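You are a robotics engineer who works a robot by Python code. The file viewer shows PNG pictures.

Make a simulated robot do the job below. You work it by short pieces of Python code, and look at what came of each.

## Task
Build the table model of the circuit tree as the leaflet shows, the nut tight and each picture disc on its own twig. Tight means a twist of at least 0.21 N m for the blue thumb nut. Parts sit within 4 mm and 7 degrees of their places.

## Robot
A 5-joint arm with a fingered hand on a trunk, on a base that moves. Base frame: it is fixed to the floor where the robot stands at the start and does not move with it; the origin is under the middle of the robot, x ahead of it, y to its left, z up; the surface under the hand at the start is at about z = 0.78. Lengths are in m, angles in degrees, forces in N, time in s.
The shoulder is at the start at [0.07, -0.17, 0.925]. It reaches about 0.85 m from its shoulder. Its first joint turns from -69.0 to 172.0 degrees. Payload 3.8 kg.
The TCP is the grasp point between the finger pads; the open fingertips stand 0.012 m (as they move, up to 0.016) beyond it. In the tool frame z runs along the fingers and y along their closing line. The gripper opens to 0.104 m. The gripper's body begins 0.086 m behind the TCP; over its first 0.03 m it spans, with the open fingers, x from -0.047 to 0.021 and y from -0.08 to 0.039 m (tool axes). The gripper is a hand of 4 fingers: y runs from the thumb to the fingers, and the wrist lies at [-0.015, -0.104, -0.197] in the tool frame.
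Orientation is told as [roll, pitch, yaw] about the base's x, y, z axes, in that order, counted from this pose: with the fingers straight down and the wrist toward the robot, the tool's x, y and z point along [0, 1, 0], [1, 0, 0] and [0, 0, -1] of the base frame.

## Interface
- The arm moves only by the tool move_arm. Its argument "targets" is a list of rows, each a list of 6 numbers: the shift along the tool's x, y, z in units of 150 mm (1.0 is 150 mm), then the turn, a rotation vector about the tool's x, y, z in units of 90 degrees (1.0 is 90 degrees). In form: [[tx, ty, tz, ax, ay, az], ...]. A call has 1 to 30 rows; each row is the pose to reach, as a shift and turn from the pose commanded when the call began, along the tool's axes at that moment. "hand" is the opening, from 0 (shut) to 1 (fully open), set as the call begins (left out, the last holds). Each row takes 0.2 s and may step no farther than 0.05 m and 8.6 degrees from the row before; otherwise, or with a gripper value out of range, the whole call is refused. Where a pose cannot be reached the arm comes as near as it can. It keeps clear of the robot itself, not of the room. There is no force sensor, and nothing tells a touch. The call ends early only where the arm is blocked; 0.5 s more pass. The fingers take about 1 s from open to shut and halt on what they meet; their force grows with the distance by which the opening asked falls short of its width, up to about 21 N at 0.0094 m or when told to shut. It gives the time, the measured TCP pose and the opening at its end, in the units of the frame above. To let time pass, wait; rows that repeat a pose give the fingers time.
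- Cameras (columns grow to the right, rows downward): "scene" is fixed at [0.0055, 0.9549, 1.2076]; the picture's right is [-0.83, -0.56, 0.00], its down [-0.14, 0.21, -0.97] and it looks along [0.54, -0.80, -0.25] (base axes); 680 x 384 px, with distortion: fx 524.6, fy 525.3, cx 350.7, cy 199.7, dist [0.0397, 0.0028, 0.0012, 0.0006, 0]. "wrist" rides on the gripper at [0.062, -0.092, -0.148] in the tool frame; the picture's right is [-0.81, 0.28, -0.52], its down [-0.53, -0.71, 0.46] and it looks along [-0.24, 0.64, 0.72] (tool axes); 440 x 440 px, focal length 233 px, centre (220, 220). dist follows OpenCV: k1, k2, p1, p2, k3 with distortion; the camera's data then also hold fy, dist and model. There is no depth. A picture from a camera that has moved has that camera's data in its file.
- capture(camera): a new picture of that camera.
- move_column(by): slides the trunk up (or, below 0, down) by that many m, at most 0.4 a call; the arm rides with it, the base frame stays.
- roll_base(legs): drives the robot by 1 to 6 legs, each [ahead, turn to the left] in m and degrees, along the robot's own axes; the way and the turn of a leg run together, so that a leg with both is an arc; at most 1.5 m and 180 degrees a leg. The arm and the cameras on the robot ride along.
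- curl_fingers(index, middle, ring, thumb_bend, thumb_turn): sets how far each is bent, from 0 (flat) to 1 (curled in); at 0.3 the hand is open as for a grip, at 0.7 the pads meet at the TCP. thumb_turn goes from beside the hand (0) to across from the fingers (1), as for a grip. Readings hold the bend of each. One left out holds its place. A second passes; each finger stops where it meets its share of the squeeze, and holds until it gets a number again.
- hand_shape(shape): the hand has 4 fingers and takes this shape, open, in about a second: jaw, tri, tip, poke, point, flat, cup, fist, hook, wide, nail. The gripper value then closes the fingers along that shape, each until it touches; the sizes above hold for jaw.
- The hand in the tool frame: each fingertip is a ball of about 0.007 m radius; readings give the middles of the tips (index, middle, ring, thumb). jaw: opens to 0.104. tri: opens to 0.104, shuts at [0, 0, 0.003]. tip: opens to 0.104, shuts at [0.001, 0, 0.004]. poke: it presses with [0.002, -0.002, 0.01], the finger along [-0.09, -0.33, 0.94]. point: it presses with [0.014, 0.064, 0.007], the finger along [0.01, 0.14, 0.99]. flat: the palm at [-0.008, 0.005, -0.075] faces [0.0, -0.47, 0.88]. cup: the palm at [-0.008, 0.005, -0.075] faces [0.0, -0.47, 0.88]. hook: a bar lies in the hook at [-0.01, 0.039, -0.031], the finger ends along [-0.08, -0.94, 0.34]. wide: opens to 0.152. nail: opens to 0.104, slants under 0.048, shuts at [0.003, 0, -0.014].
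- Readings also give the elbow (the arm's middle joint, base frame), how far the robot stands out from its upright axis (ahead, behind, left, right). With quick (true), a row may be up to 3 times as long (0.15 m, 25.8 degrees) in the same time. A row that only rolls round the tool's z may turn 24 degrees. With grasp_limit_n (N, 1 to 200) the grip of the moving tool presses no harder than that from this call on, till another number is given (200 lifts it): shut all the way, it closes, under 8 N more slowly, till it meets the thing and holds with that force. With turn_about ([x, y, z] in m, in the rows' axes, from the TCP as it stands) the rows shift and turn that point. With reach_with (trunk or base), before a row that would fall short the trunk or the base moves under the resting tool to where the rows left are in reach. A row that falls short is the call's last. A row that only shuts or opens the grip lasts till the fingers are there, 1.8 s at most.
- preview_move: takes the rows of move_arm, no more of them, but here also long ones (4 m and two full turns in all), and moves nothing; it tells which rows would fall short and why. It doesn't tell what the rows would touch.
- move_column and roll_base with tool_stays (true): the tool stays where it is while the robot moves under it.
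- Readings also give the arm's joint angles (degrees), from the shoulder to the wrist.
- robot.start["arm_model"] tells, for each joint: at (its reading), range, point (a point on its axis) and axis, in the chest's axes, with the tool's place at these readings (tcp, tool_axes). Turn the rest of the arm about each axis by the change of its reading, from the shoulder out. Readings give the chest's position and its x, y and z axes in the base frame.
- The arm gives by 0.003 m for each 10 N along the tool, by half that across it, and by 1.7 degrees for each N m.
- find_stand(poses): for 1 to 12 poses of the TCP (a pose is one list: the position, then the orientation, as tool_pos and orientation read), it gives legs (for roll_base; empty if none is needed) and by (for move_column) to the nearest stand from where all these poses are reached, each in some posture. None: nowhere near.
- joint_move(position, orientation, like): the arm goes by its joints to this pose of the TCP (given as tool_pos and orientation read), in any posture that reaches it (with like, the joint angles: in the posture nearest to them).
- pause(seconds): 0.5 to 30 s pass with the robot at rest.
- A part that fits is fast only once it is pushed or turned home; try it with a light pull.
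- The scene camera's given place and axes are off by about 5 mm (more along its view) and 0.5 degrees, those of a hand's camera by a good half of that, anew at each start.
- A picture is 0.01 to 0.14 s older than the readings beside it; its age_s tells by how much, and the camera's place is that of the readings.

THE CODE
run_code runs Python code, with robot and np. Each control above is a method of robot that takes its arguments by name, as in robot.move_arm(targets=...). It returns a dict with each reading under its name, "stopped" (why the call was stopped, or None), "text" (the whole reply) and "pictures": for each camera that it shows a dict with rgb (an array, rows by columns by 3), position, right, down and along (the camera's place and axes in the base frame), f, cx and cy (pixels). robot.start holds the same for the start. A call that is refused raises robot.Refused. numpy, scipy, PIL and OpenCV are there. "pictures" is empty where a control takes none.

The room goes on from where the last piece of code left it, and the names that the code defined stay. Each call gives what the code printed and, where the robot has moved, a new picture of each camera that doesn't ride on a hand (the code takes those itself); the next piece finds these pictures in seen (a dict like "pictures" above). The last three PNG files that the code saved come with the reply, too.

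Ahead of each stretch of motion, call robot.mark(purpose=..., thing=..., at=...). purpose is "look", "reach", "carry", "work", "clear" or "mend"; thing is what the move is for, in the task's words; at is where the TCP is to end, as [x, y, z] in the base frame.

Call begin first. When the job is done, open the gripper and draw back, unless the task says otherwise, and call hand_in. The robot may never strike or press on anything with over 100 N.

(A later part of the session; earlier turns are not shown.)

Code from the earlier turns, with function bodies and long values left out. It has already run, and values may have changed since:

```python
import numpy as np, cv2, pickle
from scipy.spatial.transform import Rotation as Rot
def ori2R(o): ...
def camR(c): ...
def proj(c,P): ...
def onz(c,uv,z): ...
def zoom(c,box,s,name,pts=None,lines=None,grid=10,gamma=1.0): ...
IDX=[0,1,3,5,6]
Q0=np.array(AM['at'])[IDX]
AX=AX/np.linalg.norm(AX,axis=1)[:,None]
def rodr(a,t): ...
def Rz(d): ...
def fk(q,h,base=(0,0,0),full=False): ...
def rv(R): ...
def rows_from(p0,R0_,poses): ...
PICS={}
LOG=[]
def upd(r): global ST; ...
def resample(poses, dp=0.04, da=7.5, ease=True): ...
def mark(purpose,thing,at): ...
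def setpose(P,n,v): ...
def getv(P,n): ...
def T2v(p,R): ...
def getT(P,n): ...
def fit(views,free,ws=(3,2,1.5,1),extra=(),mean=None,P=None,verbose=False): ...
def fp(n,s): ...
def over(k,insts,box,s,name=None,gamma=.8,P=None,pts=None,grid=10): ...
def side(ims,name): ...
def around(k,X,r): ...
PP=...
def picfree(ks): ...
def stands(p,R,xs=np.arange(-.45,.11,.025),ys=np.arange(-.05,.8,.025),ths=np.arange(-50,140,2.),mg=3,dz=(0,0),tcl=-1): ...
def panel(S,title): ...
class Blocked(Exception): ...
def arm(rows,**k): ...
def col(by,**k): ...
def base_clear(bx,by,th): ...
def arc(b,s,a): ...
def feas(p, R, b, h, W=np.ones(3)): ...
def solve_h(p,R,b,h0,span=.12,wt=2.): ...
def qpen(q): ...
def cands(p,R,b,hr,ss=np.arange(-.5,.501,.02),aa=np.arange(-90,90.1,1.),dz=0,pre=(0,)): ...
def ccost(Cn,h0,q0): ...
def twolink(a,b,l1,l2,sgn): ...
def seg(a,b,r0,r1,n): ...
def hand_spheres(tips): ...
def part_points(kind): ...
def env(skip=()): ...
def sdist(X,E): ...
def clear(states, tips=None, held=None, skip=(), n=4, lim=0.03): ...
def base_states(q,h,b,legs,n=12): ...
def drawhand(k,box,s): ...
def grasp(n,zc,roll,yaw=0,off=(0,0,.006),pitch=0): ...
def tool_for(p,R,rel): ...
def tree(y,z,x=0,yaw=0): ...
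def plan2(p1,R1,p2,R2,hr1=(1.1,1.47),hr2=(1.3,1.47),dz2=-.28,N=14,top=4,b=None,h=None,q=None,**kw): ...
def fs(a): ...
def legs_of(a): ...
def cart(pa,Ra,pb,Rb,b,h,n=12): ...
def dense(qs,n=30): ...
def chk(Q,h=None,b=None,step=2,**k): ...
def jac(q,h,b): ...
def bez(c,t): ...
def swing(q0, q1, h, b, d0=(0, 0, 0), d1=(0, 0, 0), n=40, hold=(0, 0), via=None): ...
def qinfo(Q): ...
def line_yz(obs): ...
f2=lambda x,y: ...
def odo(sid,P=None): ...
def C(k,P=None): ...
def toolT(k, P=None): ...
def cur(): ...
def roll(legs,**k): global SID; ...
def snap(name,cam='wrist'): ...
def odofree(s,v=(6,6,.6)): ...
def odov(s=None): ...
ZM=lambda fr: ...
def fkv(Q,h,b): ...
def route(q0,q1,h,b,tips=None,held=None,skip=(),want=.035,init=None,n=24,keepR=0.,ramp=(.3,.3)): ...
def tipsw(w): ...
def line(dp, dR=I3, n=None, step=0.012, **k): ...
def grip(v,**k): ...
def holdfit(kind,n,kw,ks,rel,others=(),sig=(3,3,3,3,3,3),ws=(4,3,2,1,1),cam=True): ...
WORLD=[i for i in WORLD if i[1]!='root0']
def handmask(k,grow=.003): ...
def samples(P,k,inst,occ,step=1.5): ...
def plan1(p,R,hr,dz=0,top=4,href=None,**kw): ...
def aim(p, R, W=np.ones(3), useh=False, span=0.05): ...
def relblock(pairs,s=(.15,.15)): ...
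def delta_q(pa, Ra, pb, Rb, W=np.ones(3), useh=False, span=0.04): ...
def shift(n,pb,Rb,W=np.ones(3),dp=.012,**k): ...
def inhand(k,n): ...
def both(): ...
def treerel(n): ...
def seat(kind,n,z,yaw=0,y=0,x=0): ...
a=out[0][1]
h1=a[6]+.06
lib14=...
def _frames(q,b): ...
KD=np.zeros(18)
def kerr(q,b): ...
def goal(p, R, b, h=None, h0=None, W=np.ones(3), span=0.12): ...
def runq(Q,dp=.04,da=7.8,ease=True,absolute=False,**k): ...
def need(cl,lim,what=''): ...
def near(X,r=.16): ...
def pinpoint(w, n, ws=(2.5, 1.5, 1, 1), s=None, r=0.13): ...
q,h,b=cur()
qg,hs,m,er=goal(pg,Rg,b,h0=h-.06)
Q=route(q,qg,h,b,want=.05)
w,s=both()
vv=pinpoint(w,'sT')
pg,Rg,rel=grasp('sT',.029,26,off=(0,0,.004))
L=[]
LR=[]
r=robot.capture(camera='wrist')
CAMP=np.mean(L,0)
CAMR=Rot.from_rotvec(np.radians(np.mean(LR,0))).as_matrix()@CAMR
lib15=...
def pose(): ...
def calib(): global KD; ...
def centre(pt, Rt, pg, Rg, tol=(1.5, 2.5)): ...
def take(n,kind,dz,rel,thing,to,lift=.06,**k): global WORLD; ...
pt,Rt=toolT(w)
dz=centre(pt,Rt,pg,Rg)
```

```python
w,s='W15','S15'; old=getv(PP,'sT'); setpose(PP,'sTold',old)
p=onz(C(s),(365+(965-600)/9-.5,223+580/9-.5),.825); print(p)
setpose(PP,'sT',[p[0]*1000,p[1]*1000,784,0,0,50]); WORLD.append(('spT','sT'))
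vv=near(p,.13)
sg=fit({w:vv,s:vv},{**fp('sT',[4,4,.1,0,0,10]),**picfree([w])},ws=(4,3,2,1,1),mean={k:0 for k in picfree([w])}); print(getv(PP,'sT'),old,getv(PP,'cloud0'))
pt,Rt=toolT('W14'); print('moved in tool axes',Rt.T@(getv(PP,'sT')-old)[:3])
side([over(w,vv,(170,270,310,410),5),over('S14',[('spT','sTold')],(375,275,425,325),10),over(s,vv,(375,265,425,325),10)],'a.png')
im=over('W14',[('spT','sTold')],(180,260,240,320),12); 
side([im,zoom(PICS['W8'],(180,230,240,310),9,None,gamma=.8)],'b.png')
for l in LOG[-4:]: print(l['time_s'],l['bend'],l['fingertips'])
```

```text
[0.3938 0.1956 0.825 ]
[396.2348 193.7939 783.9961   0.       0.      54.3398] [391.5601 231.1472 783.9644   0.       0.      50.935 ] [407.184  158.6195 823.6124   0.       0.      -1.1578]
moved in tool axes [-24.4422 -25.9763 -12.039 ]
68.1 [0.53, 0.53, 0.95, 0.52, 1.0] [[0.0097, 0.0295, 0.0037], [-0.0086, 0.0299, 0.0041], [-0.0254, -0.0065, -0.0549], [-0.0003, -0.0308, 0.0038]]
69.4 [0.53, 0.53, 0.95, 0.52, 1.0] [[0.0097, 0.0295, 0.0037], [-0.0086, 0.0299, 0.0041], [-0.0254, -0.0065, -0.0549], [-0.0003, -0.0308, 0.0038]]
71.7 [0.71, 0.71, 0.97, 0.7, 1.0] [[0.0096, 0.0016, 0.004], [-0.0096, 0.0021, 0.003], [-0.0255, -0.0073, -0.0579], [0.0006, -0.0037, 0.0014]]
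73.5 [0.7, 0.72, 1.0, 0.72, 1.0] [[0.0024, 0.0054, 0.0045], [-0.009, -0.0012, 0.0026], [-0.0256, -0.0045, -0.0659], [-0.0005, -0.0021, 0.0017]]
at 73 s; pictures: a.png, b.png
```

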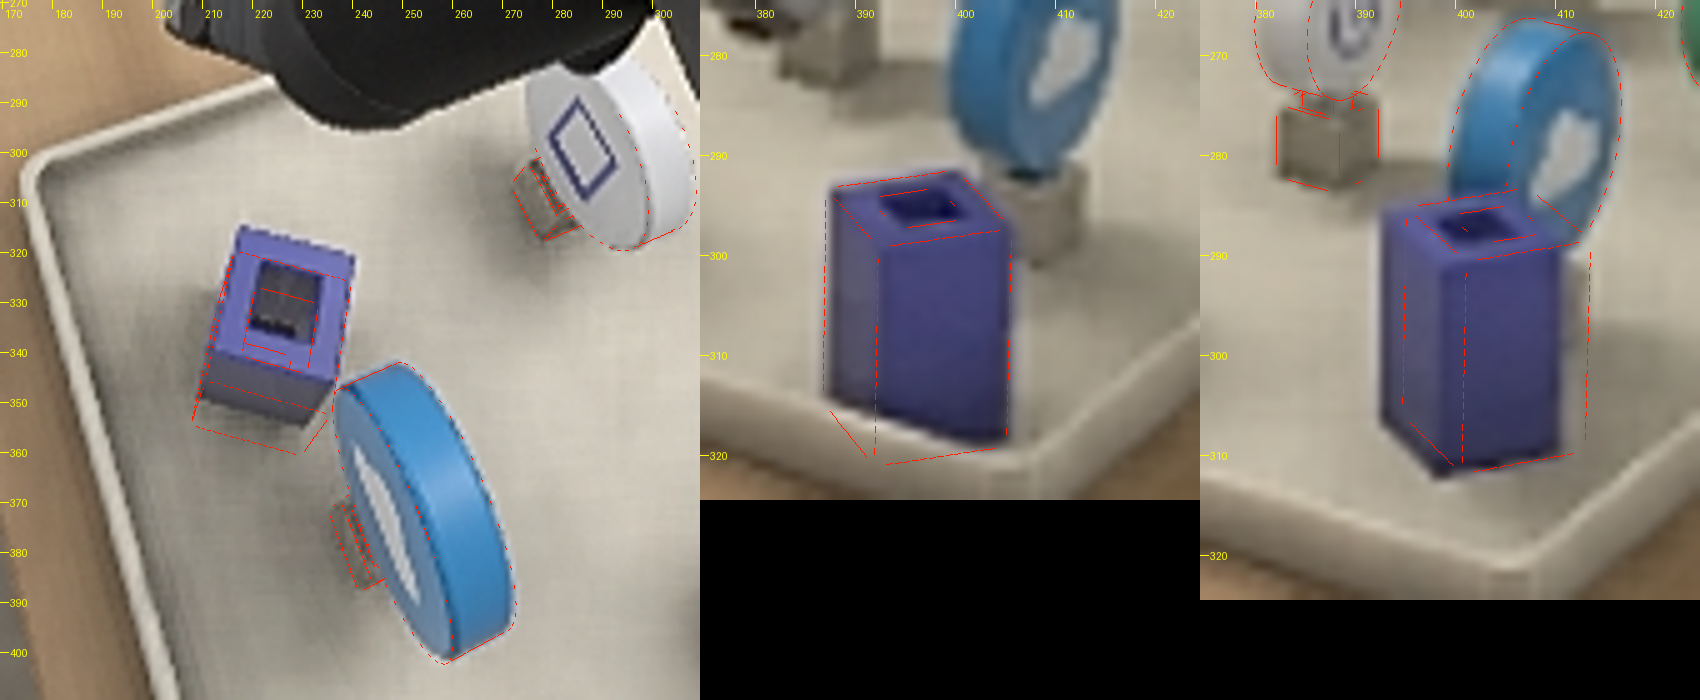

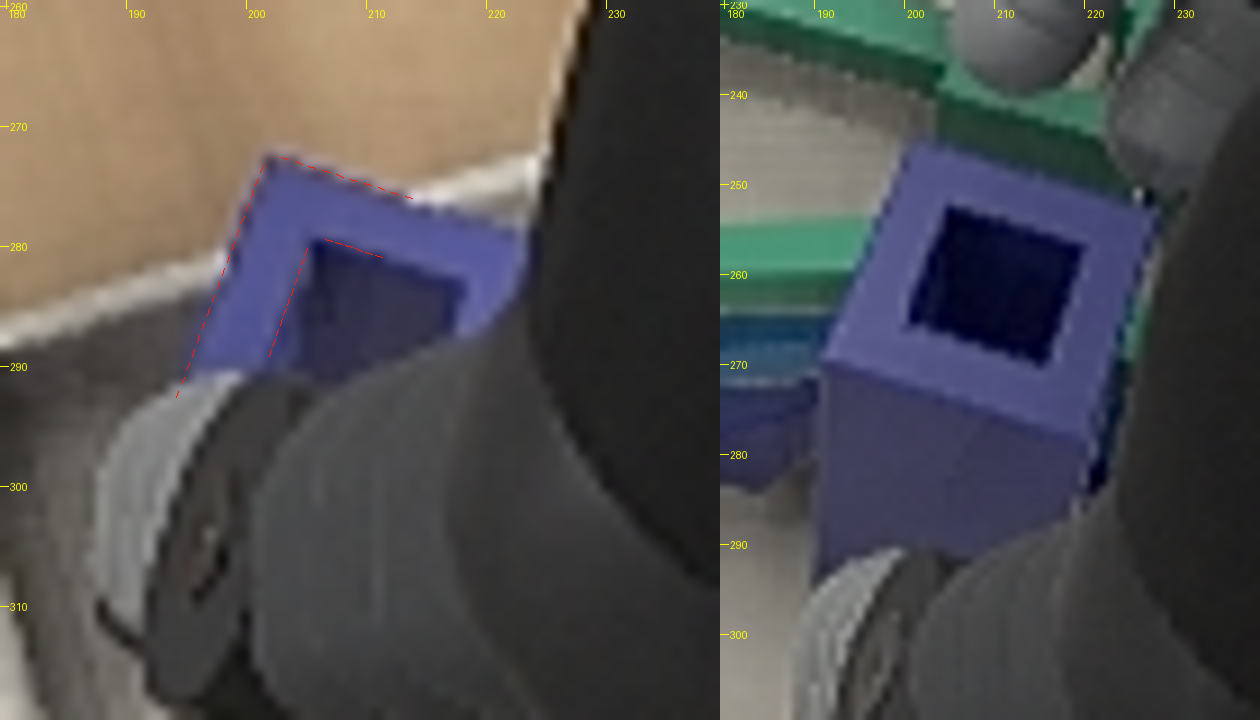

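```python
setpose(PP,'sT',[397,198,784,0,0,54])
sg=fit({w:vv,s:vv},{**fp('sT',[4,4,.1,0,0,10]),**picfree([w])},ws=(3,2,1,1),mean={k:0 for k in picfree([w])}); print(getv(PP,'sT'))
mark('mend','tall spacer',getT(PP,'sT')[0]+[0,0,.032])
r=upd(robot.hand_shape(shape='tip')); print(ST['bend'],ST['fingertips'],ST['width'])
TIPO=np.array(ST['fingertips'])
def tipsp(w):
    y=w/2+.0073; return [[.001,y,.004],list(TIPO[1]),list(TIPO[2]),[0,-y-.001,.003]]
for zc in(.028,.032):
  for rl in(22,26):
    pg,Rg,rel=grasp('sT',zc,rl,off=(.0005,0,.004)); q,h,b=cur(); qg,hs,m,er=goal(pg,Rg,b,h0=h-.09); print(zc,rl,qg.round(),round(hs,3),er.round(2),clear([(qg,hs+d,b) for d in np.linspace(0,.06,7)],tips=tipsp(.04),lim=.05,n=6))
w,s=both()
side([over(w,vv,(170,200,310,410),4),drawhand(s,(350,170,440,290),7)],'a.png')
```

```text
[399.2269 197.997  784.027    0.       0.      54.5599]
[0.34, 0.93, 0.96, 0.33, 0.98] [[0.0011, 0.0546, 0.0037], [-0.0091, -0.0051, -0.0472], [-0.0249, -0.007, -0.0572], [0.0, -0.0533, 0.0027]] 0.0921
0.028 22 [-45.  52.  74.  11.  90.] 1.394 0.04 [('thumb-cloud0', 4.3, '0/6'), ('thumb-sT', 7.7, '0/6'), ('index-sT', 10.1, '0/6'), ('ring-phone0', 10.7, '0/6'), ('middle-cloud0', 11.6, '0/6'), ('thumb-h_cloud', 14.5, '0/6')]
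0.028 26 [-45.  52.  72.  16.  93.] 1.388 0.02 [('thumb-cloud0', 2.1, '0/6'), ('ring-phone0', 7.4, '0/6'), ('thumb-sT', 7.6, '0/6'), ('index-sT', 10.1, '0/6'), ('middle-cloud0', 10.5, '0/6'), ('thumb-h_cloud', 14.4, '0/6')]
0.032 22 [-45.  52.  74.  11.  90.] 1.398 0.04 [('thumb-cloud0', 4.8, '0/6'), ('thumb-sT', 7.7, '0/6'), ('index-sT', 10.1, '0/6'), ('ring-phone0', 13.0, '0/6'), ('middle-cloud0', 14.8, '0/6'), ('thumb-h_cloud', 17.4, '0/6')]
0.032 26 [-45.  52.  72.  16.  93.] 1.392 0.02 [('thumb-cloud0', 3.2, '0/6'), ('thumb-sT', 7.6, '0/6'), ('ring-phone0', 9.6, '0/6'), ('index-sT', 10.1, '0/6'), ('middle-cloud0', 13.4, '0/6'), ('thumb-h_cloud', 17.3, '0/6')]
at 75 s; pictures: scene, a.png
```

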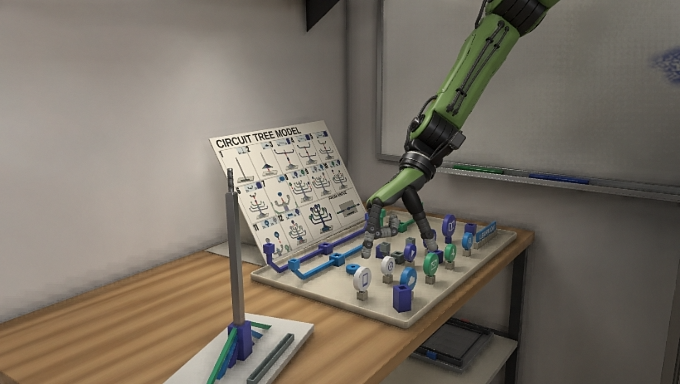

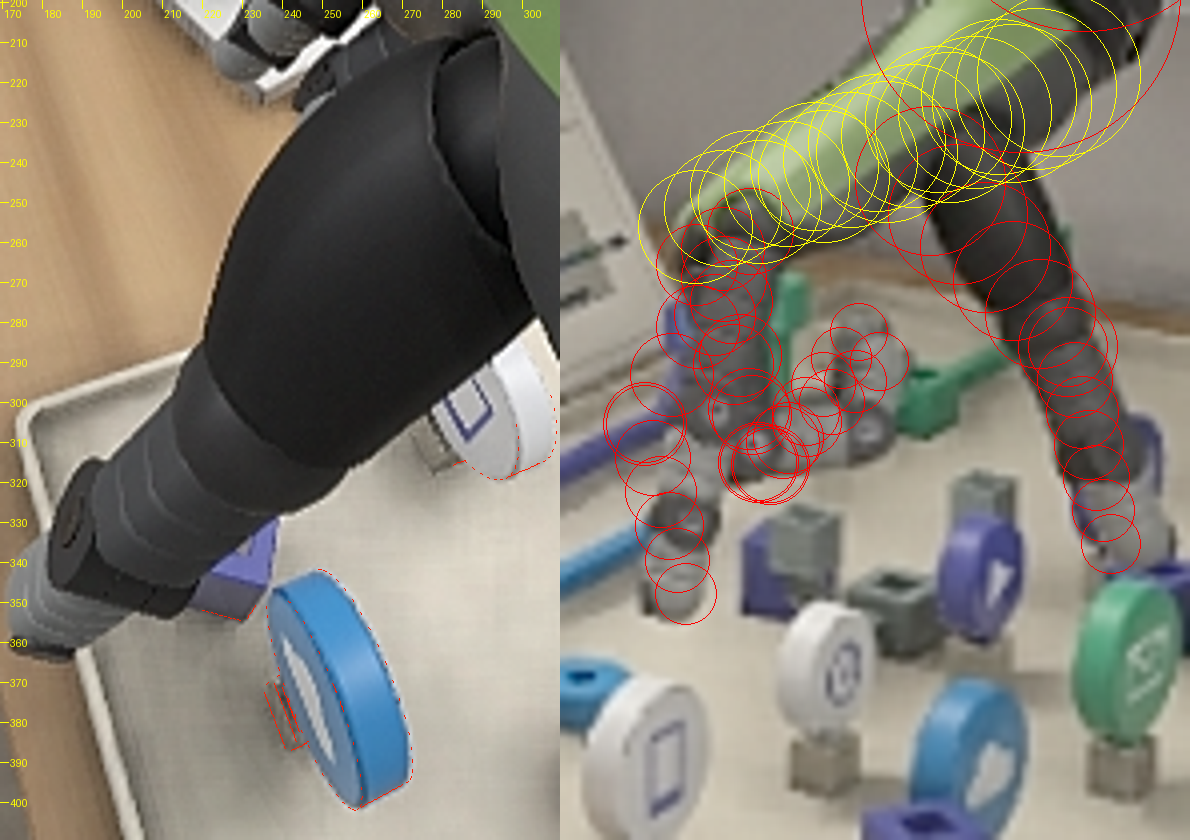

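```python
pg,Rg,rel=grasp('sT',.031,22,off=(.0005,0,.004)); q,h,b=cur(); calib(); qg,hs,m,er=goal(pg,Rg,b,h0=h-.08)
Q=dense([q,qg],12); need(chk(Q,lim=.05),15)
runq(Q,absolute=True,hand=.37,dp=.015,da=3,ease=False); print(ST['fingertips'])
w,s=both(); vv=pinpoint(w,'sT'); pg,Rg,rel=grasp('sT',.031,22,off=(.0005,0,.004)); pt,Rt=toolT(w); dz=centre(pt,Rt,pg,Rg)
q,h,b=cur(); need(clear([(q,h+d,b) for d in np.linspace(0,dz,7)],lim=.05),2)
col(dz)
w,s=both(); pt,Rt=toolT(w); print((pg-pt)*1000)
side([over(w,vv,(170,210,270,330),7),over(s,vv,(370,245,440,325),10)],'a.png')
```

```text
[('thumb-cloud0', 49.6, '6/7')]
arm t 79.0 p [0.4008, 0.196, 0.8958] o [22.0, -0.2, 54.6] w 0.0448 q [-44.6  52.   74.2  10.8  89.9] h 1.4735 base [-0.1098, 0.0031, 86.9] stop None
[[0.001, 0.0276, 0.0035], [-0.009, -0.0042, -0.0479], [-0.0253, -0.0071, -0.0552], [-0.0001, -0.0302, 0.0034]]
sT [399.1 198.2 784.    0.    0.   54.6] pic [-0.22 -0.3   0.35  0.02 -0.02 -0.  ]
off along x 0.3, along closing 1.1, down 77.1 [-0.2  0.1 -0. ]
 [('thumb-cloud0', 4.5, '6/6'), ('thumb-sT', 8.3, '6/6'), ('ring-phone0', 10.5, '6/6'), ('index-sT', 11.6, '6/6')]
col t 80.4 p [0.4008, 0.196, 0.8192] o [21.9, -0.5, 54.5] w 0.0382 q [-44.4  51.9  73.9  10.9  89.7] h 1.3985 base [-0.1098, 0.0031, 86.9] stop None
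[1.4101 1.0969 0.6447]
at 80 s; pictures: scene, a.png
```

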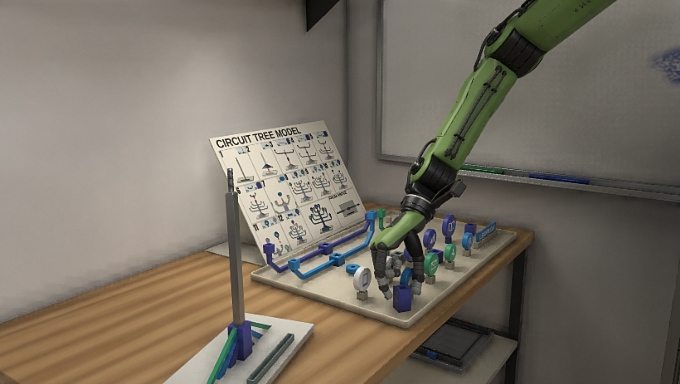

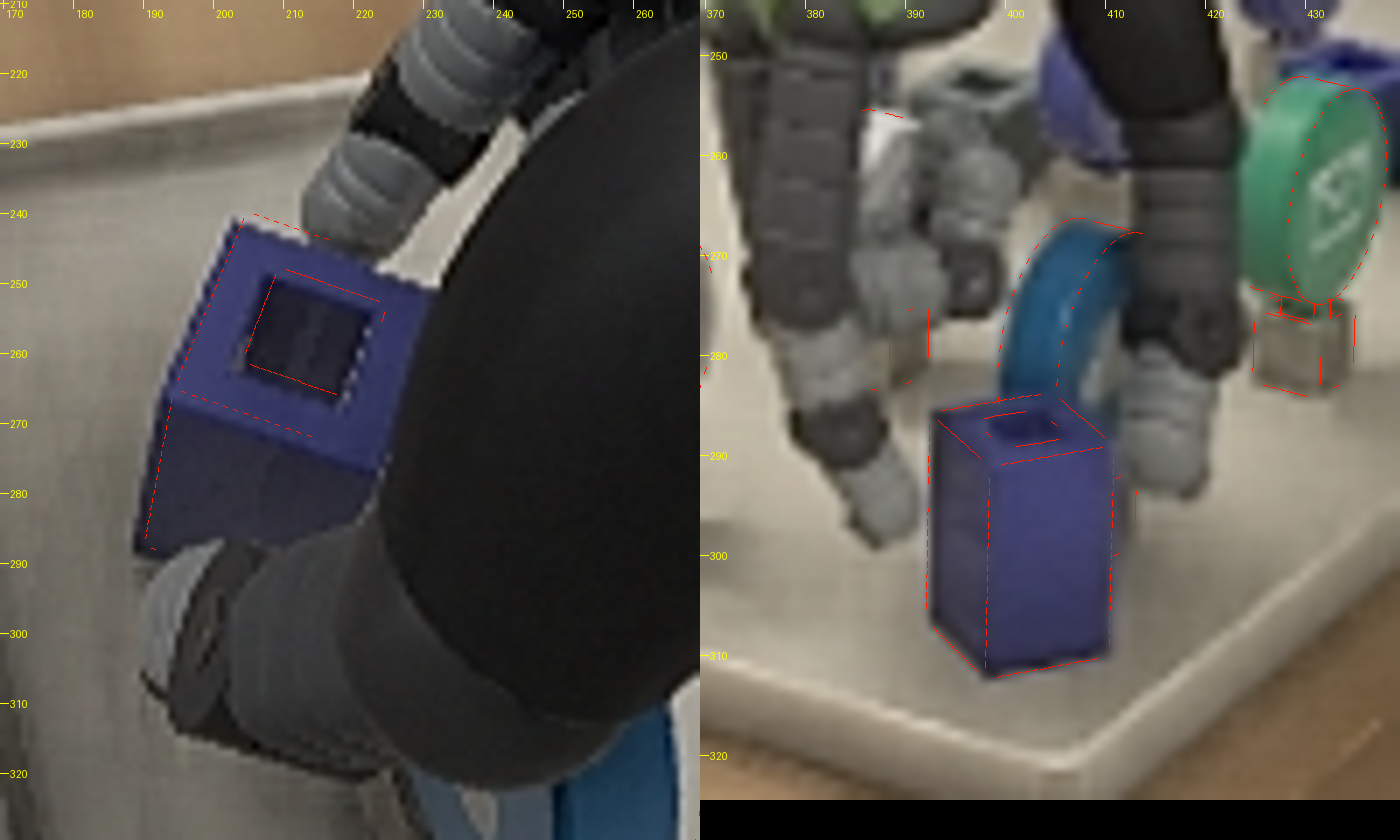

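```python
grip(0,grasp_limit_n=6)
w,s=both(); r=holdfit('spT','held',w,s,rel,[i for i in vv if i[1]!='sT'])
side([over(w,[('spT','held')],(170,210,270,330),6),over(s,[('spT','held')],(370,245,440,325),9)],'a.png')
```

```text
arm t 82.1 p [0.4006, 0.1959, 0.8188] o [21.9, -0.5, 54.5] w 0.0213 q [-44.4  51.8  73.9  10.9  89.7] h 1.3985 base [-0.1098, 0.0031, 86.9] stop None
   tips [[0.0002, 0.0171, 0.0045], [-0.0089, -0.0038, -0.0526], [-0.0013, -0.0177, 0.003]]
held [398.21 196.95 784.93  -0.17   0.36  54.74] sd [0.26, 0.35, 0.22, 0.47, 0.41, 0.65] in hand [-10.5  -0.8  31.5] change [ 0.6 -0.8 -1.2] [-0.2  0.7  0.2]
at 82 s; pictures: scene, a.png
```

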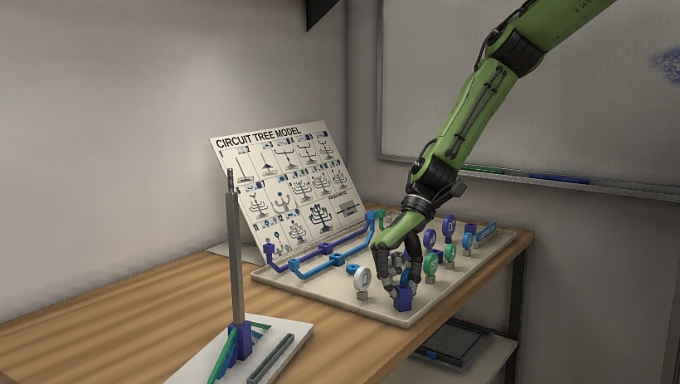

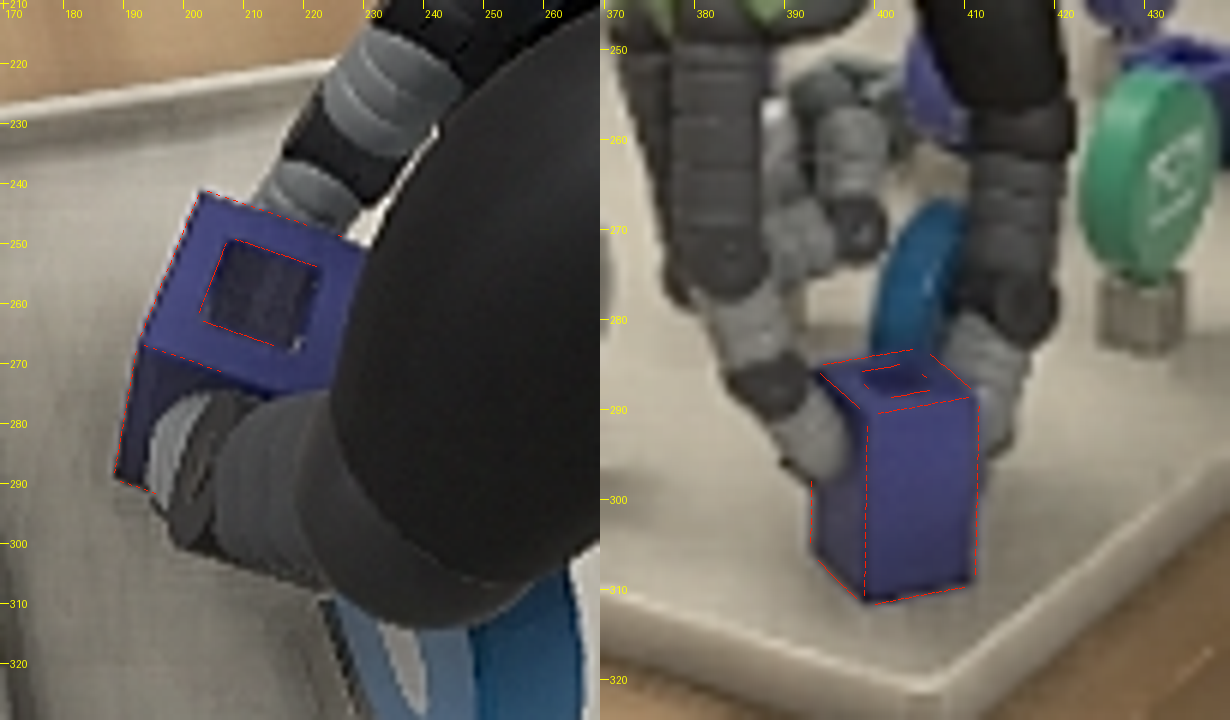

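```python
WORLD=[i for i in WORLD if i[1]!='sT']; mark('carry','tall spacer',tool_for(*tree(0,.05),r)[0])
col(1.482-cur()[1])
w,s=both(); rel1=holdfit('spT','held',w,s,r,[i for i in vv if i[1]!='sT'],ws=(2,1.5,1,1)); held=('spT',)+rel1
pp_,Rp_=tool_for(*tree(0,.297),rel1); q,h,b=cur()
cn=plan1(pp_,Rp_,(1.46,1.485),dz=-.25,ss=np.arange(-.3,.3,.005),aa=np.arange(-60,30,.5))
a=cn[0]; print(clear(base_states(q,h,b,legs_of(a)),held=held,lim=.06))
```

```text
col t 83.6 p [0.4007, 0.1952, 0.9012] o [21.9, -0.3, 54.5] w 0.0219 q [-44.5  51.8  74.   10.9  89.7] h 1.4829 base [-0.1098, 0.0031, 86.9] stop None
held [397.84 195.87 868.15   0.04   0.61  54.89] sd [0.28, 0.37, 0.24, 0.48, 0.43, 0.63] in hand [-10.3  -1.3  31.1] change [ 0.2 -0.5 -0.4] [0.2 0.2 0.1]
3.2 leg 0/0.00/-30 at (-0.11 0.00 57) h1.48 q[42, 11, 63, -63, 46]
3.4 leg 0/0.04/-33 at (-0.10 0.04 54) h1.48 q[38, 9, 72, -67, 44]
3.7 leg 0/0.07/-36 at (-0.09 0.07 51) h1.48 q[33, 8, 80, -70, 42]
6.8 leg 0/0.26/-48 at (0.00 0.22 38) h1.48 q[13, -2, 113, -83, 31]
[('held-cloud0', 25.7, '2/11'), ('held-mail0', 27.3, '5/11'), ('held-chart0', 31.4, '10/11'), ('held-person0', 36.1, '9/11')]
at 84 s; pictures: scene
```

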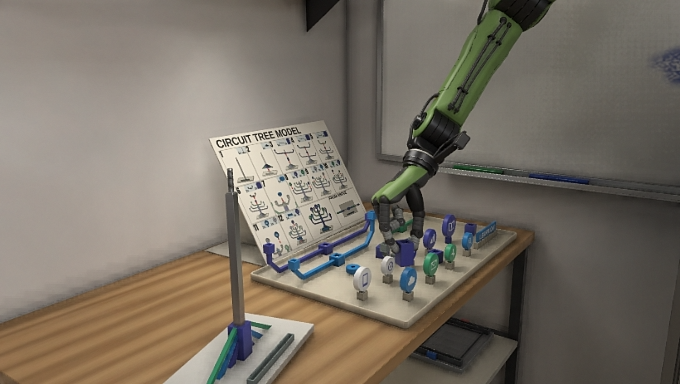

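```python
lib16 = r'''
def hover(kind,rel,target,want=.045,lim=8,keepR=1,ramp=(.3,.2),**k):
    calib(); q,h,b=cur(); held=(kind,)+rel; pp_,Rp_=tool_for(*target,rel); qp,_,m,er=goal(pp_,Rp_,b,h)
    for _ in range(2):
        Rr=fk(qp,h,b)[1]; qp,_,m,er=goal(target[0]-Rr@rel[0],Rp_,b,h)
    print('goal',qp.round(1),'margin',round(m),'tilt left',er.round(2))
    Q=route(q,qp,h,b,held=held,want=want,keepR=keepR,ramp=ramp); need(chk(Q,held=held,lim=.06),lim,qinfo(Q)); runq(Q,absolute=True,**k)
def seeheld(kind,rel,ws=(2.5,1.5,1,1),r=36,dz=.0,sw=(150,205,270,335),save=True,sig=(2,2,2,2,2,2)):
    w,s=both(); vv=near(pose()[0],.2); r2=holdfit(kind,'held',w,s,rel,vv,ws=ws,sig=sig); print('   on tree',treerel('held'))
    X=getT(PP,'held')[0]; vv=[(kind,'held')]+vv
    if save: side([over(w,vv,sw,5),over(s,vv,around(s,X+[0,0,dz],r),324//r)],'a.png')
    return r2
'''
open('lib16.py','w').write(lib16); exec(lib16)
roll(legs_of(a))
hover('spT',rel1,tree(0,.297))
rel2=seeheld('spT',rel1,r=44)
```

```text
roll t 85.6 p [0.4293, -0.0805, 0.9027] o [21.9, -0.3, 25.5] w 0.0219 q [-44.5  51.9  74.   10.9  89.8] h 1.4829 base [-0.1131, 0.0044, 57.4] stop None
goal [ 41.7  11.6  62.8 -62.6  45.6] margin 35 tilt left 0.35
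margin [22.0, 35.0, 61.0, 52.0, 83.0] jump 1.8 [('held-stand', 20.7, '30/30'), ('held-chart0', 36.9, '0/30'), ('index-stand', 44.1, '30/30'), ('thumb-stand', 44.1, '30/30')]
arm t 90.4 p [0.5169, 0.4685, 1.1227] o [21.9, -1.3, 14.6] w 0.0217 q [ 41.9  11.8  62.4 -62.3  45.6] h 1.4829 base [-0.1131, 0.0044, 57.4] stop None
held [ 516.51  470.94 1089.73   -0.33   -1.07   15.96] sd [0.25, 0.26, 0.18, 0.41, 0.38, 0.56] in hand [-10.9  -0.8  31.4] change [-0.6  0.5  0.3] [-0.2 -0.7  1.1]
   on tree [  1.32  -2.28 296.23  -0.33  -1.07   0.87]
at 90 s; pictures: scene, a.png
```

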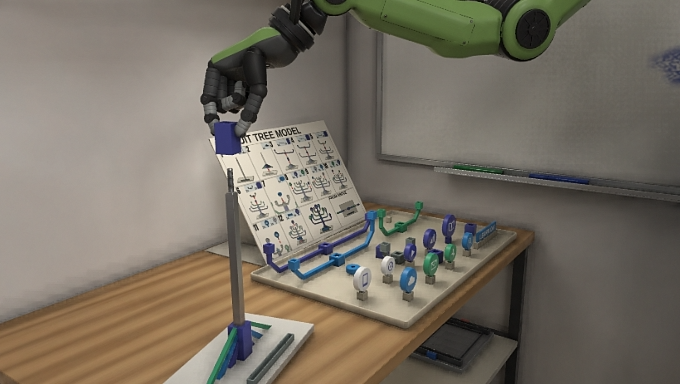

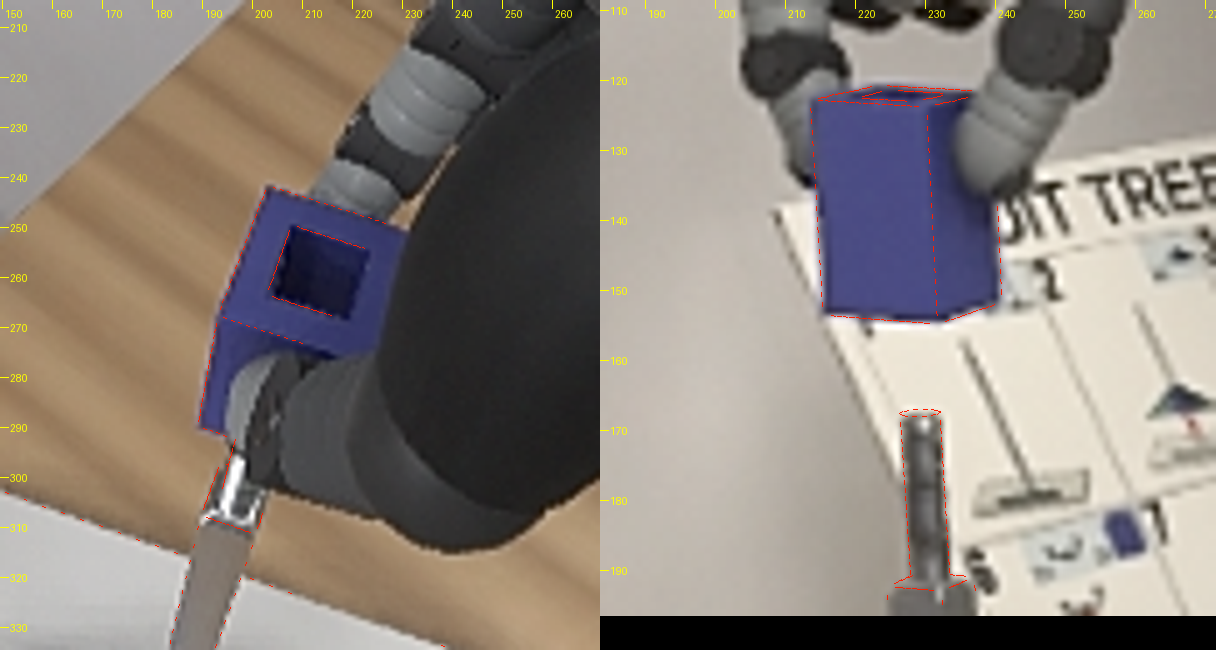

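```python
def onaxis(zref=.02,tol=.9,toltilt=1.6):
    pa,Ra=getT(PP,'held'); tr=treerel('held'); pb,Rb=tree(0,tr[2]/1000); e=np.linalg.norm((pa+Ra[:,2]*zref-pb)[:2])*1000
    if e>tol or np.abs(tr[3:]).max()>toltilt:
        setpose(PP,'ref',T2v(pa+Ra[:,2]*zref,Ra)); shift('ref',pb+[0,0,zref],Rb)
def partz(rel):
    pt,Rt=pose(); return (pt+Rt@rel[0])[2]-PP['stand.z']/1000
onaxis(.025)
q,h,b=cur(); d=partz(rel2)-.0505; need(clear([(q,h-x,b) for x in np.linspace(0,d,12)],lim=.05,n=6),1)
col(-d)
rel3=seeheld('spT',rel2,r=44,dz=.01)
```

```text
shift [-1.4  1.9  0. ] [ 0.   1.1 -0.9] left [0.03 0.03 0.04] margin 35
arm t 91.4 p [0.5157, 0.4726, 1.1228] o [22.1, 0.0, 13.7] w 0.0217 q [ 42.8  11.5  61.4 -63.2  46.6] h 1.4829 base [-0.1131, 0.0044, 57.4] stop None
 [('thumb-stand', 3.3, '4/11'), ('index-stand', 6.2, '4/11'), ('palm-stand', 8.2, '8/11'), ('middle-stand', 12.1, '6/11'), ('ring-stand', 23.2, '5/11'), ('index-rootT', 25.1, '11/11')]
col t 94.9 p [0.5154, 0.4714, 0.878] o [22.1, 0.0, 13.7] w 0.0202 q [ 42.8  11.5  61.5 -63.3  46.6] h 1.2356 base [-0.1131, 0.0044, 57.4] stop None
held [514.5  473.15 844.7    0.3   -0.3   14.66] sd [0.33, 0.32, 0.28, 0.54, 0.68, 0.66] in hand [-11.    0.1  32. ] change [-0.2  0.9  0.6] [ 0.3 -0.5 -0.4]
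   on tree [-0.04  0.37 51.19  0.3  -0.3  -0.43]
at 95 s; pictures: scene, a.png
```

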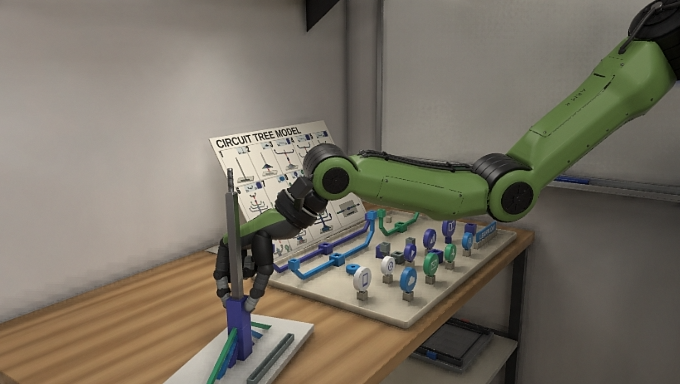

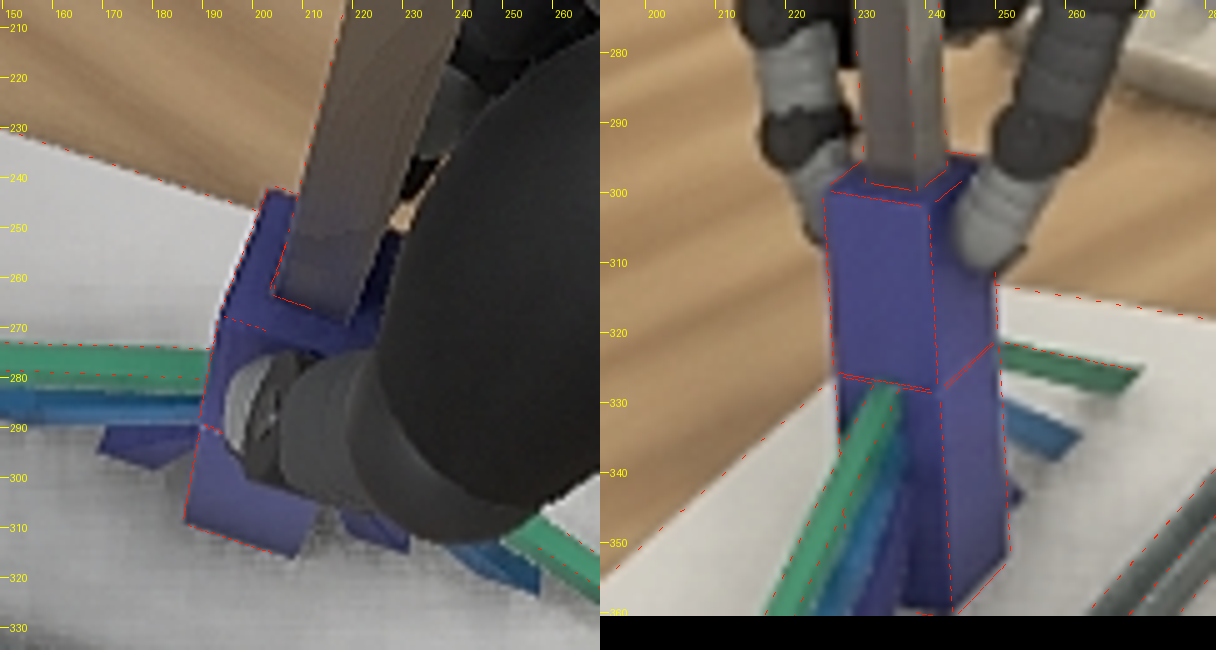

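```python
mark('clear','tall spacer',pose()[0]+[0,0,.21])
grip(.40); seat('spT','sTT',.0503)
pg,Rg,rel=grasp('purple0',.0125,23,off=(0,0,.004)); pp_,Rp_=tool_for(*tree(0,.3),rel)
out=plan2(pg,Rg,pp_,Rp_,hr1=(1.1,1.40),hr2=(1.40,1.485),dz2=-.21,top=5,h=1.38)
a=out[0][1]; print(clear([(a[7:],a[6]+d,a[3:6]) for d in np.linspace(0,.08,7)],tips=tipsw(.038),lim=.05,n=8))
```

```text
arm t 97.0 p [0.5144, 0.4708, 0.8762] o [22.1, 0.0, 13.7] w 0.0427 q [ 42.7  11.5  61.3 -62.9  46.6] h 1.2357 base [-0.1131, 0.0044, 57.4] stop None
   tips [[-0.0004, 0.0272, 0.0041], [-0.0093, -0.0034, -0.0471], [-0.0006, -0.0288, 0.0029]]
7.8 leg 0/0.10/18 at (-0.07 0.10 75) h1.34 q[-35, 57, 37, 15, 126] -> leg 0/-0.06/-26 at (-0.10 0.04 49) h1.40 q[44, 5, 75, -76, 40]
7.8 leg 0/0.18/9 at (-0.03 0.16 66) h1.36 q[-35, 54, 44, 14, 117] -> leg 0/-0.16/-16 at (-0.11 0.03 50) h1.40 q[47, 5, 69, -73, 41]
7.8 leg 0/0.14/14 at (-0.05 0.13 71) h1.35 q[-35, 55, 39, 15, 121] -> leg 0/-0.10/-22 at (-0.10 0.04 49) h1.40 q[44, 5, 75, -76, 40]
7.8 leg 0/0.22/5 at (-0.00 0.19 62) h1.37 q[-34, 53, 45, 15, 112] -> leg 0/-0.18/-14 at (-0.10 0.05 48) h1.40 q[44, 4, 74, -75, 39]
7.9 leg 0/0.26/0 at (0.03 0.22 57) h1.38 q[-35, 52, 50, 13, 109] -> leg 0/-0.22/-9 at (-0.11 0.05 48) h1.40 q[44, 4, 74, -75, 39]
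[('middle-rim', 1.9, '0/6'), ('middle-tray', 2.5, '0/6'), ('middle-table', 6.4, '0/6'), ('index-rim', 6.8, '0/6'), ('thumb-tray', 6.8, '0/6'), ('index-purple0', 8.1, '0/6'), ('thumb-purple0', 8.1, '0/6'), ('middle-purple0', 8.1, '0/6')]
at 97 s; pictures: scene
```

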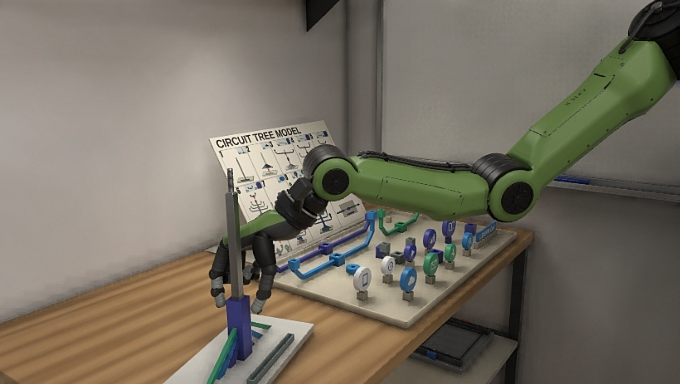

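```python
lib17 = r'''
def approach(n,zc,rl,off,hand,tips,a=None,thing='',shape=None,want=.05,yaw=0,pitch=0,lim=12,href=None):
    pg,Rg,rel=grasp(n,zc,rl,yaw=yaw,off=off,pitch=pitch); mark('reach',thing,pg); q,h,b=cur()
    if a is not None and legs_of(a): need(clear(base_states(q,h,b,legs_of(a)),lim=.05),12,'base'); roll(legs_of(a))
    if shape: upd(robot.hand_shape(shape=shape))
    calib(); q,h,b=cur(); qg,hs,m,er=goal(pg,Rg,b,h0=href or a[6]); print('goal',qg.round(1),round(hs,3),'margin',round(m),'tilt left',er.round(2),'way down',round(h-hs,3))
    Q=route(q,qg,h,b,want=want,tips=tips); need(chk(Q[:20],lim=.05),lim,'open'); need(chk(Q,tips=tips,lim=.05),lim,qinfo(Q)); runq(Q,absolute=True,hand=hand)
    w,s=both(); vv=pinpoint(w,n); pg,Rg,rel=grasp(n,zc,rl,yaw=yaw,off=off,pitch=pitch); pt,Rt=toolT(w); print('to go',((pg-pt)*1000).round(1),np.degrees(rv(Rg@Rt.T)).round(1),'width',ST['width'])
    return w,s,vv,pg,Rg,rel,pt,Rt
'''
open('lib17.py','w').write(lib17); exec(lib17)
col(1.46-cur()[1])
w,s,vv,pg,Rg,rel,pt,Rt=approach('purple0',.013,23,(0,0,.004),.33,tipsw(.034),out[1][1],'purple branch','tri')
rimX=np.array([[.535,-.03,.794]])+np.array([[x,y,0] for x in(.178,.184) for y in np.linspace(-.05,.2,11)])@Rz(-1.2).T
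over(w,vv,(100,170,300,370),5,'a.png',pts=proj(C(w),rimX))
```

```text
col t 100.1 p [0.5148, 0.4713, 1.0994] o [22.1, 0.0, 13.7] w 0.0427 q [ 42.6  11.5  61.2 -62.9  46.6] h 1.4594 base [-0.1131, 0.0044, 57.4] stop None
base [('thumb-stand', 27.8, '0/11'), ('index-stand', 28.0, '0/11'), ('ring-stand', 42.5, '1/11')]
roll t 101.8 p [0.5185, 0.7197, 1.1031] o [22.2, -0.1, 22.5] w 0.0427 q [ 42.5  11.6  61.7 -63.2  46.7] h 1.4603 base [-0.0298, 0.1612, 66.5] stop None
goal [-35.3  55.5  44.2  13.6 118.1] 1.357 margin 26 tilt left 0.02 way down 0.102
open []
margin [31.0, 36.0, 42.0, 53.0, 54.0] jump 1.4 [('thumb-purple0', 48.6, '23/30')]
arm t 107.6 p [0.6762, 0.0459, 0.9021] o [22.8, 0.2, -1.1] w 0.0345 q [-35.7  55.3  44.6  13.5 118. ] h 1.46 base [-0.0298, 0.1613, 66.5] stop None
purple0 [675.9  48.3 783.9   0.    0.   -1.2] pic [-0.56  0.72  0.51 -0.07 -0.06 -0.06]
to go [  -1.9    1.  -101.1] [ 0.2 -0.3 -0.2] width 0.0345
at 108 s; pictures: scene, a.png
```

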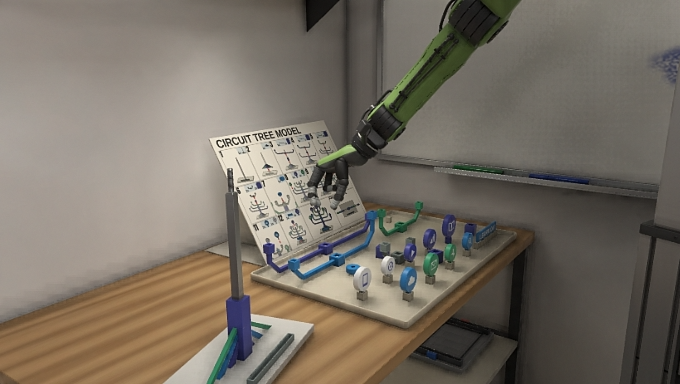

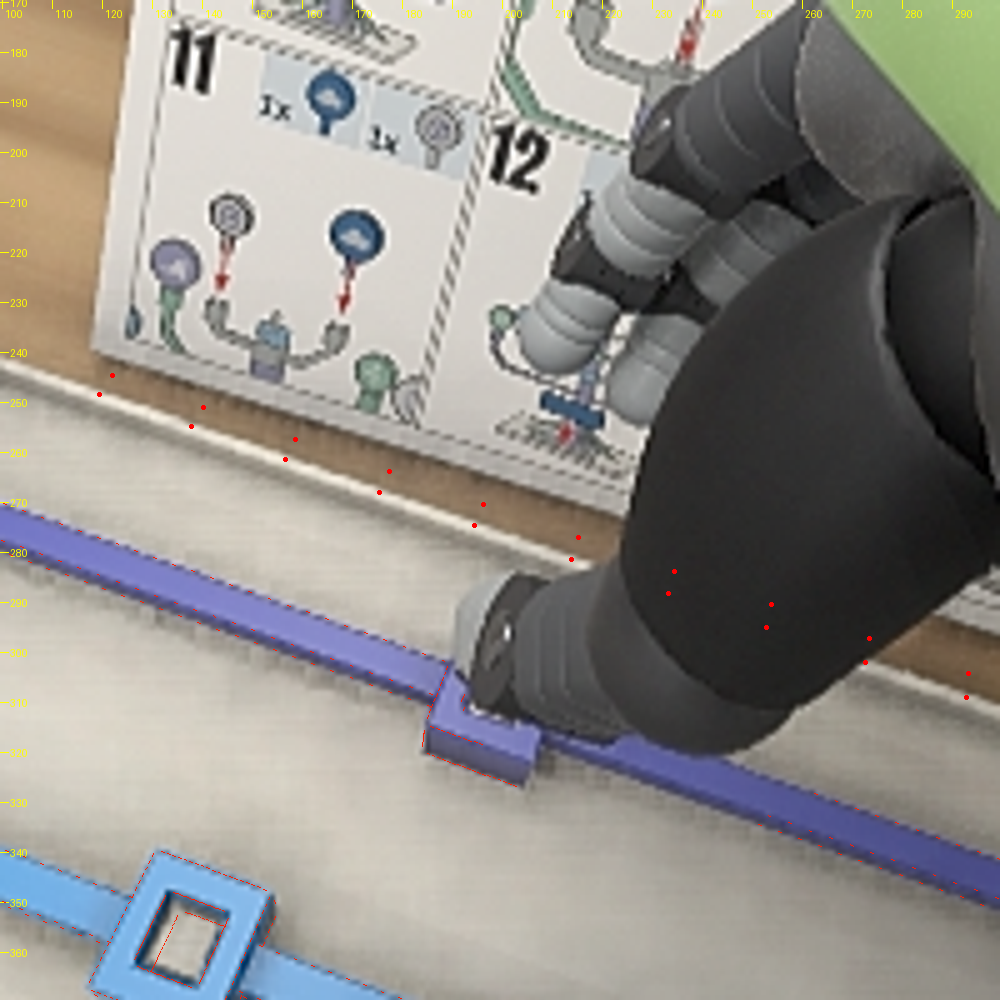

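```python
def down(n,zc,rl,off,pg,Rg,pt,Rt,tol=(.8,1.6),lim=1,yaw=0,pitch=0):
    dz=centre(pt,Rt,pg,Rg,tol); q,h,b=cur(); need(clear([(q,h+d,b) for d in np.linspace(0,dz,7)],lim=.05,n=5),lim); col(dz)
    w,s=both(); vv=pinpoint(w,n); pg,Rg,rel=grasp(n,zc,rl,off=off,yaw=yaw,pitch=pitch); pt,Rt=toolT(w); print('left',((pg-pt)*1000).round(1),'in tool',(Rt.T@(pg-pt)*1000).round(1))
    side([over(w,vv,(170,210,270,330),5),over(s,vv,around(s,pg+[0,0,.01],30),10)],'a.png'); a,A=getT(PP,n)
    return w,s,vv,(Rt.T@(a-pt),Rt.T@A)
w,s,vv,rel=down('purple0',.013,23,(0,0,.004),pg,Rg,pt,Rt)
```

```text
off along x 1.0, along closing 1.9, down 101.1 [ 0.2 -0.3 -0.2]
arm t 108.3 p [0.6743, 0.0466, 0.9009] o [23.1, 0.6, -1.1] w 0.0345 q [-35.9  55.3  44.8  13.7 118.3] h 1.46 base [-0.0298, 0.1613, 66.5] stop None
  now [  0.9   0.9 -99.2] [-0.1  0.7  0.2]
 [('index-purple0', 2.5, '6/6'), ('middle-purple0', 3.1, '6/6'), ('middle-tray', 4.9, '6/6'), ('middle-rim', 6.9, '6/6'), ('thumb-purple0', 8.2, '6/6')]
col t 110.0 p [0.6742, 0.0475, 0.8038] o [23.1, 0.6, -1.0] w 0.0339 q [-35.8  55.3  44.8  13.7 118.2] h 1.3594 base [-0.0298, 0.1613, 66.5] stop None
purple0 [676.   47.7 784.    0.    0.   -1.2] pic [-0.01 -0.49  0.3  -0.01  0.04  0.06]
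left [ 0.8 -0.2 -2.9] in tool [-1.3  0.8  2.6]
at 110 s; pictures: scene, a.png
```

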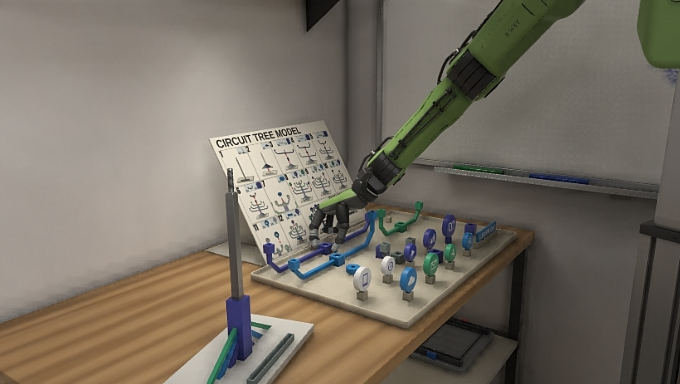

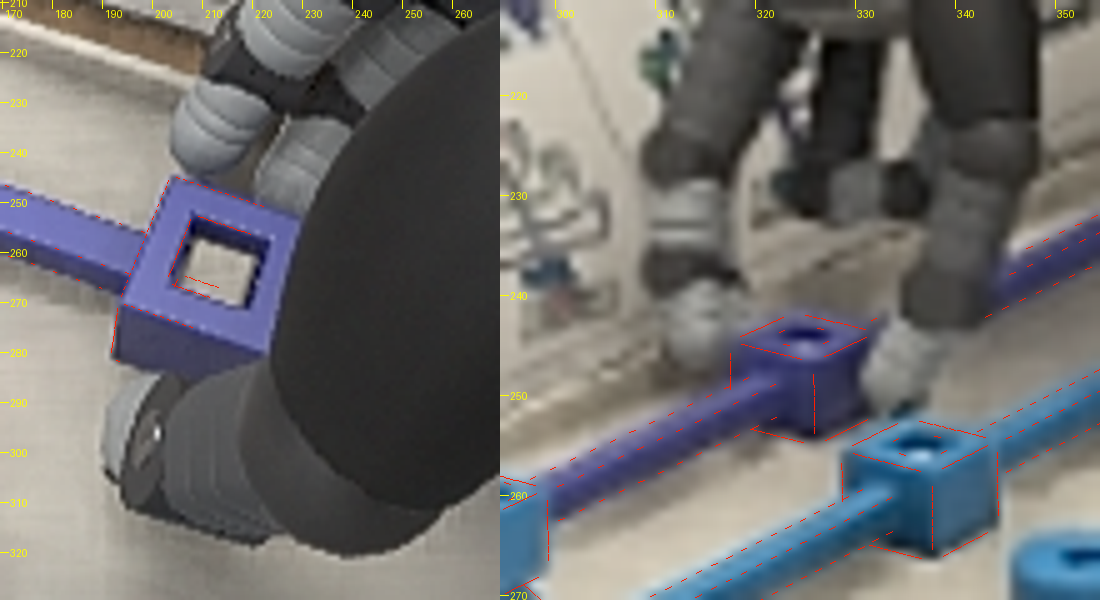

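```python
col(-.003); rel=(rel[0]+ori2R(ST['orientation']).T@[0,0,.003],rel[1])
grip(0,grasp_limit_n=8)
WORLD=[i for i in WORLD if i[1]!='purple0']
rel1=seeheld('purple',rel,r=30,dz=.01)
```

```text
col t 110.8 p [0.6775, 0.0473, 0.801] o [23.1, 0.2, -1.0] w 0.0333 q [-35.4  55.3  44.2  13.9 117.8] h 1.358 base [-0.0298, 0.1613, 66.5] stop None
arm t 111.9 p [0.6772, 0.0461, 0.7995] o [23.1, 0.3, -1.0] w 0.0169 q [-35.5  55.3  44.3  13.8 117.9] h 1.3575 base [-0.0298, 0.1613, 66.5] stop None
   tips [[0.0093, 0.0148, 0.0048], [-0.0088, 0.0171, 0.004], [0.0007, -0.02, 0.0028]]
held [677.81  48.06 784.88  -0.22   0.12  -1.47] sd [0.3, 0.14, 0.34, 0.14, 0.78, 0.11] in hand [-4.6  0.5 15.8] change [ 0.6 -0.5  0. ] [-0.1  0.4 -0.2]
   on tree [  46.95 -452.58   -8.62   -0.22    0.12  -16.56]
at 112 s; pictures: scene, a.png
```

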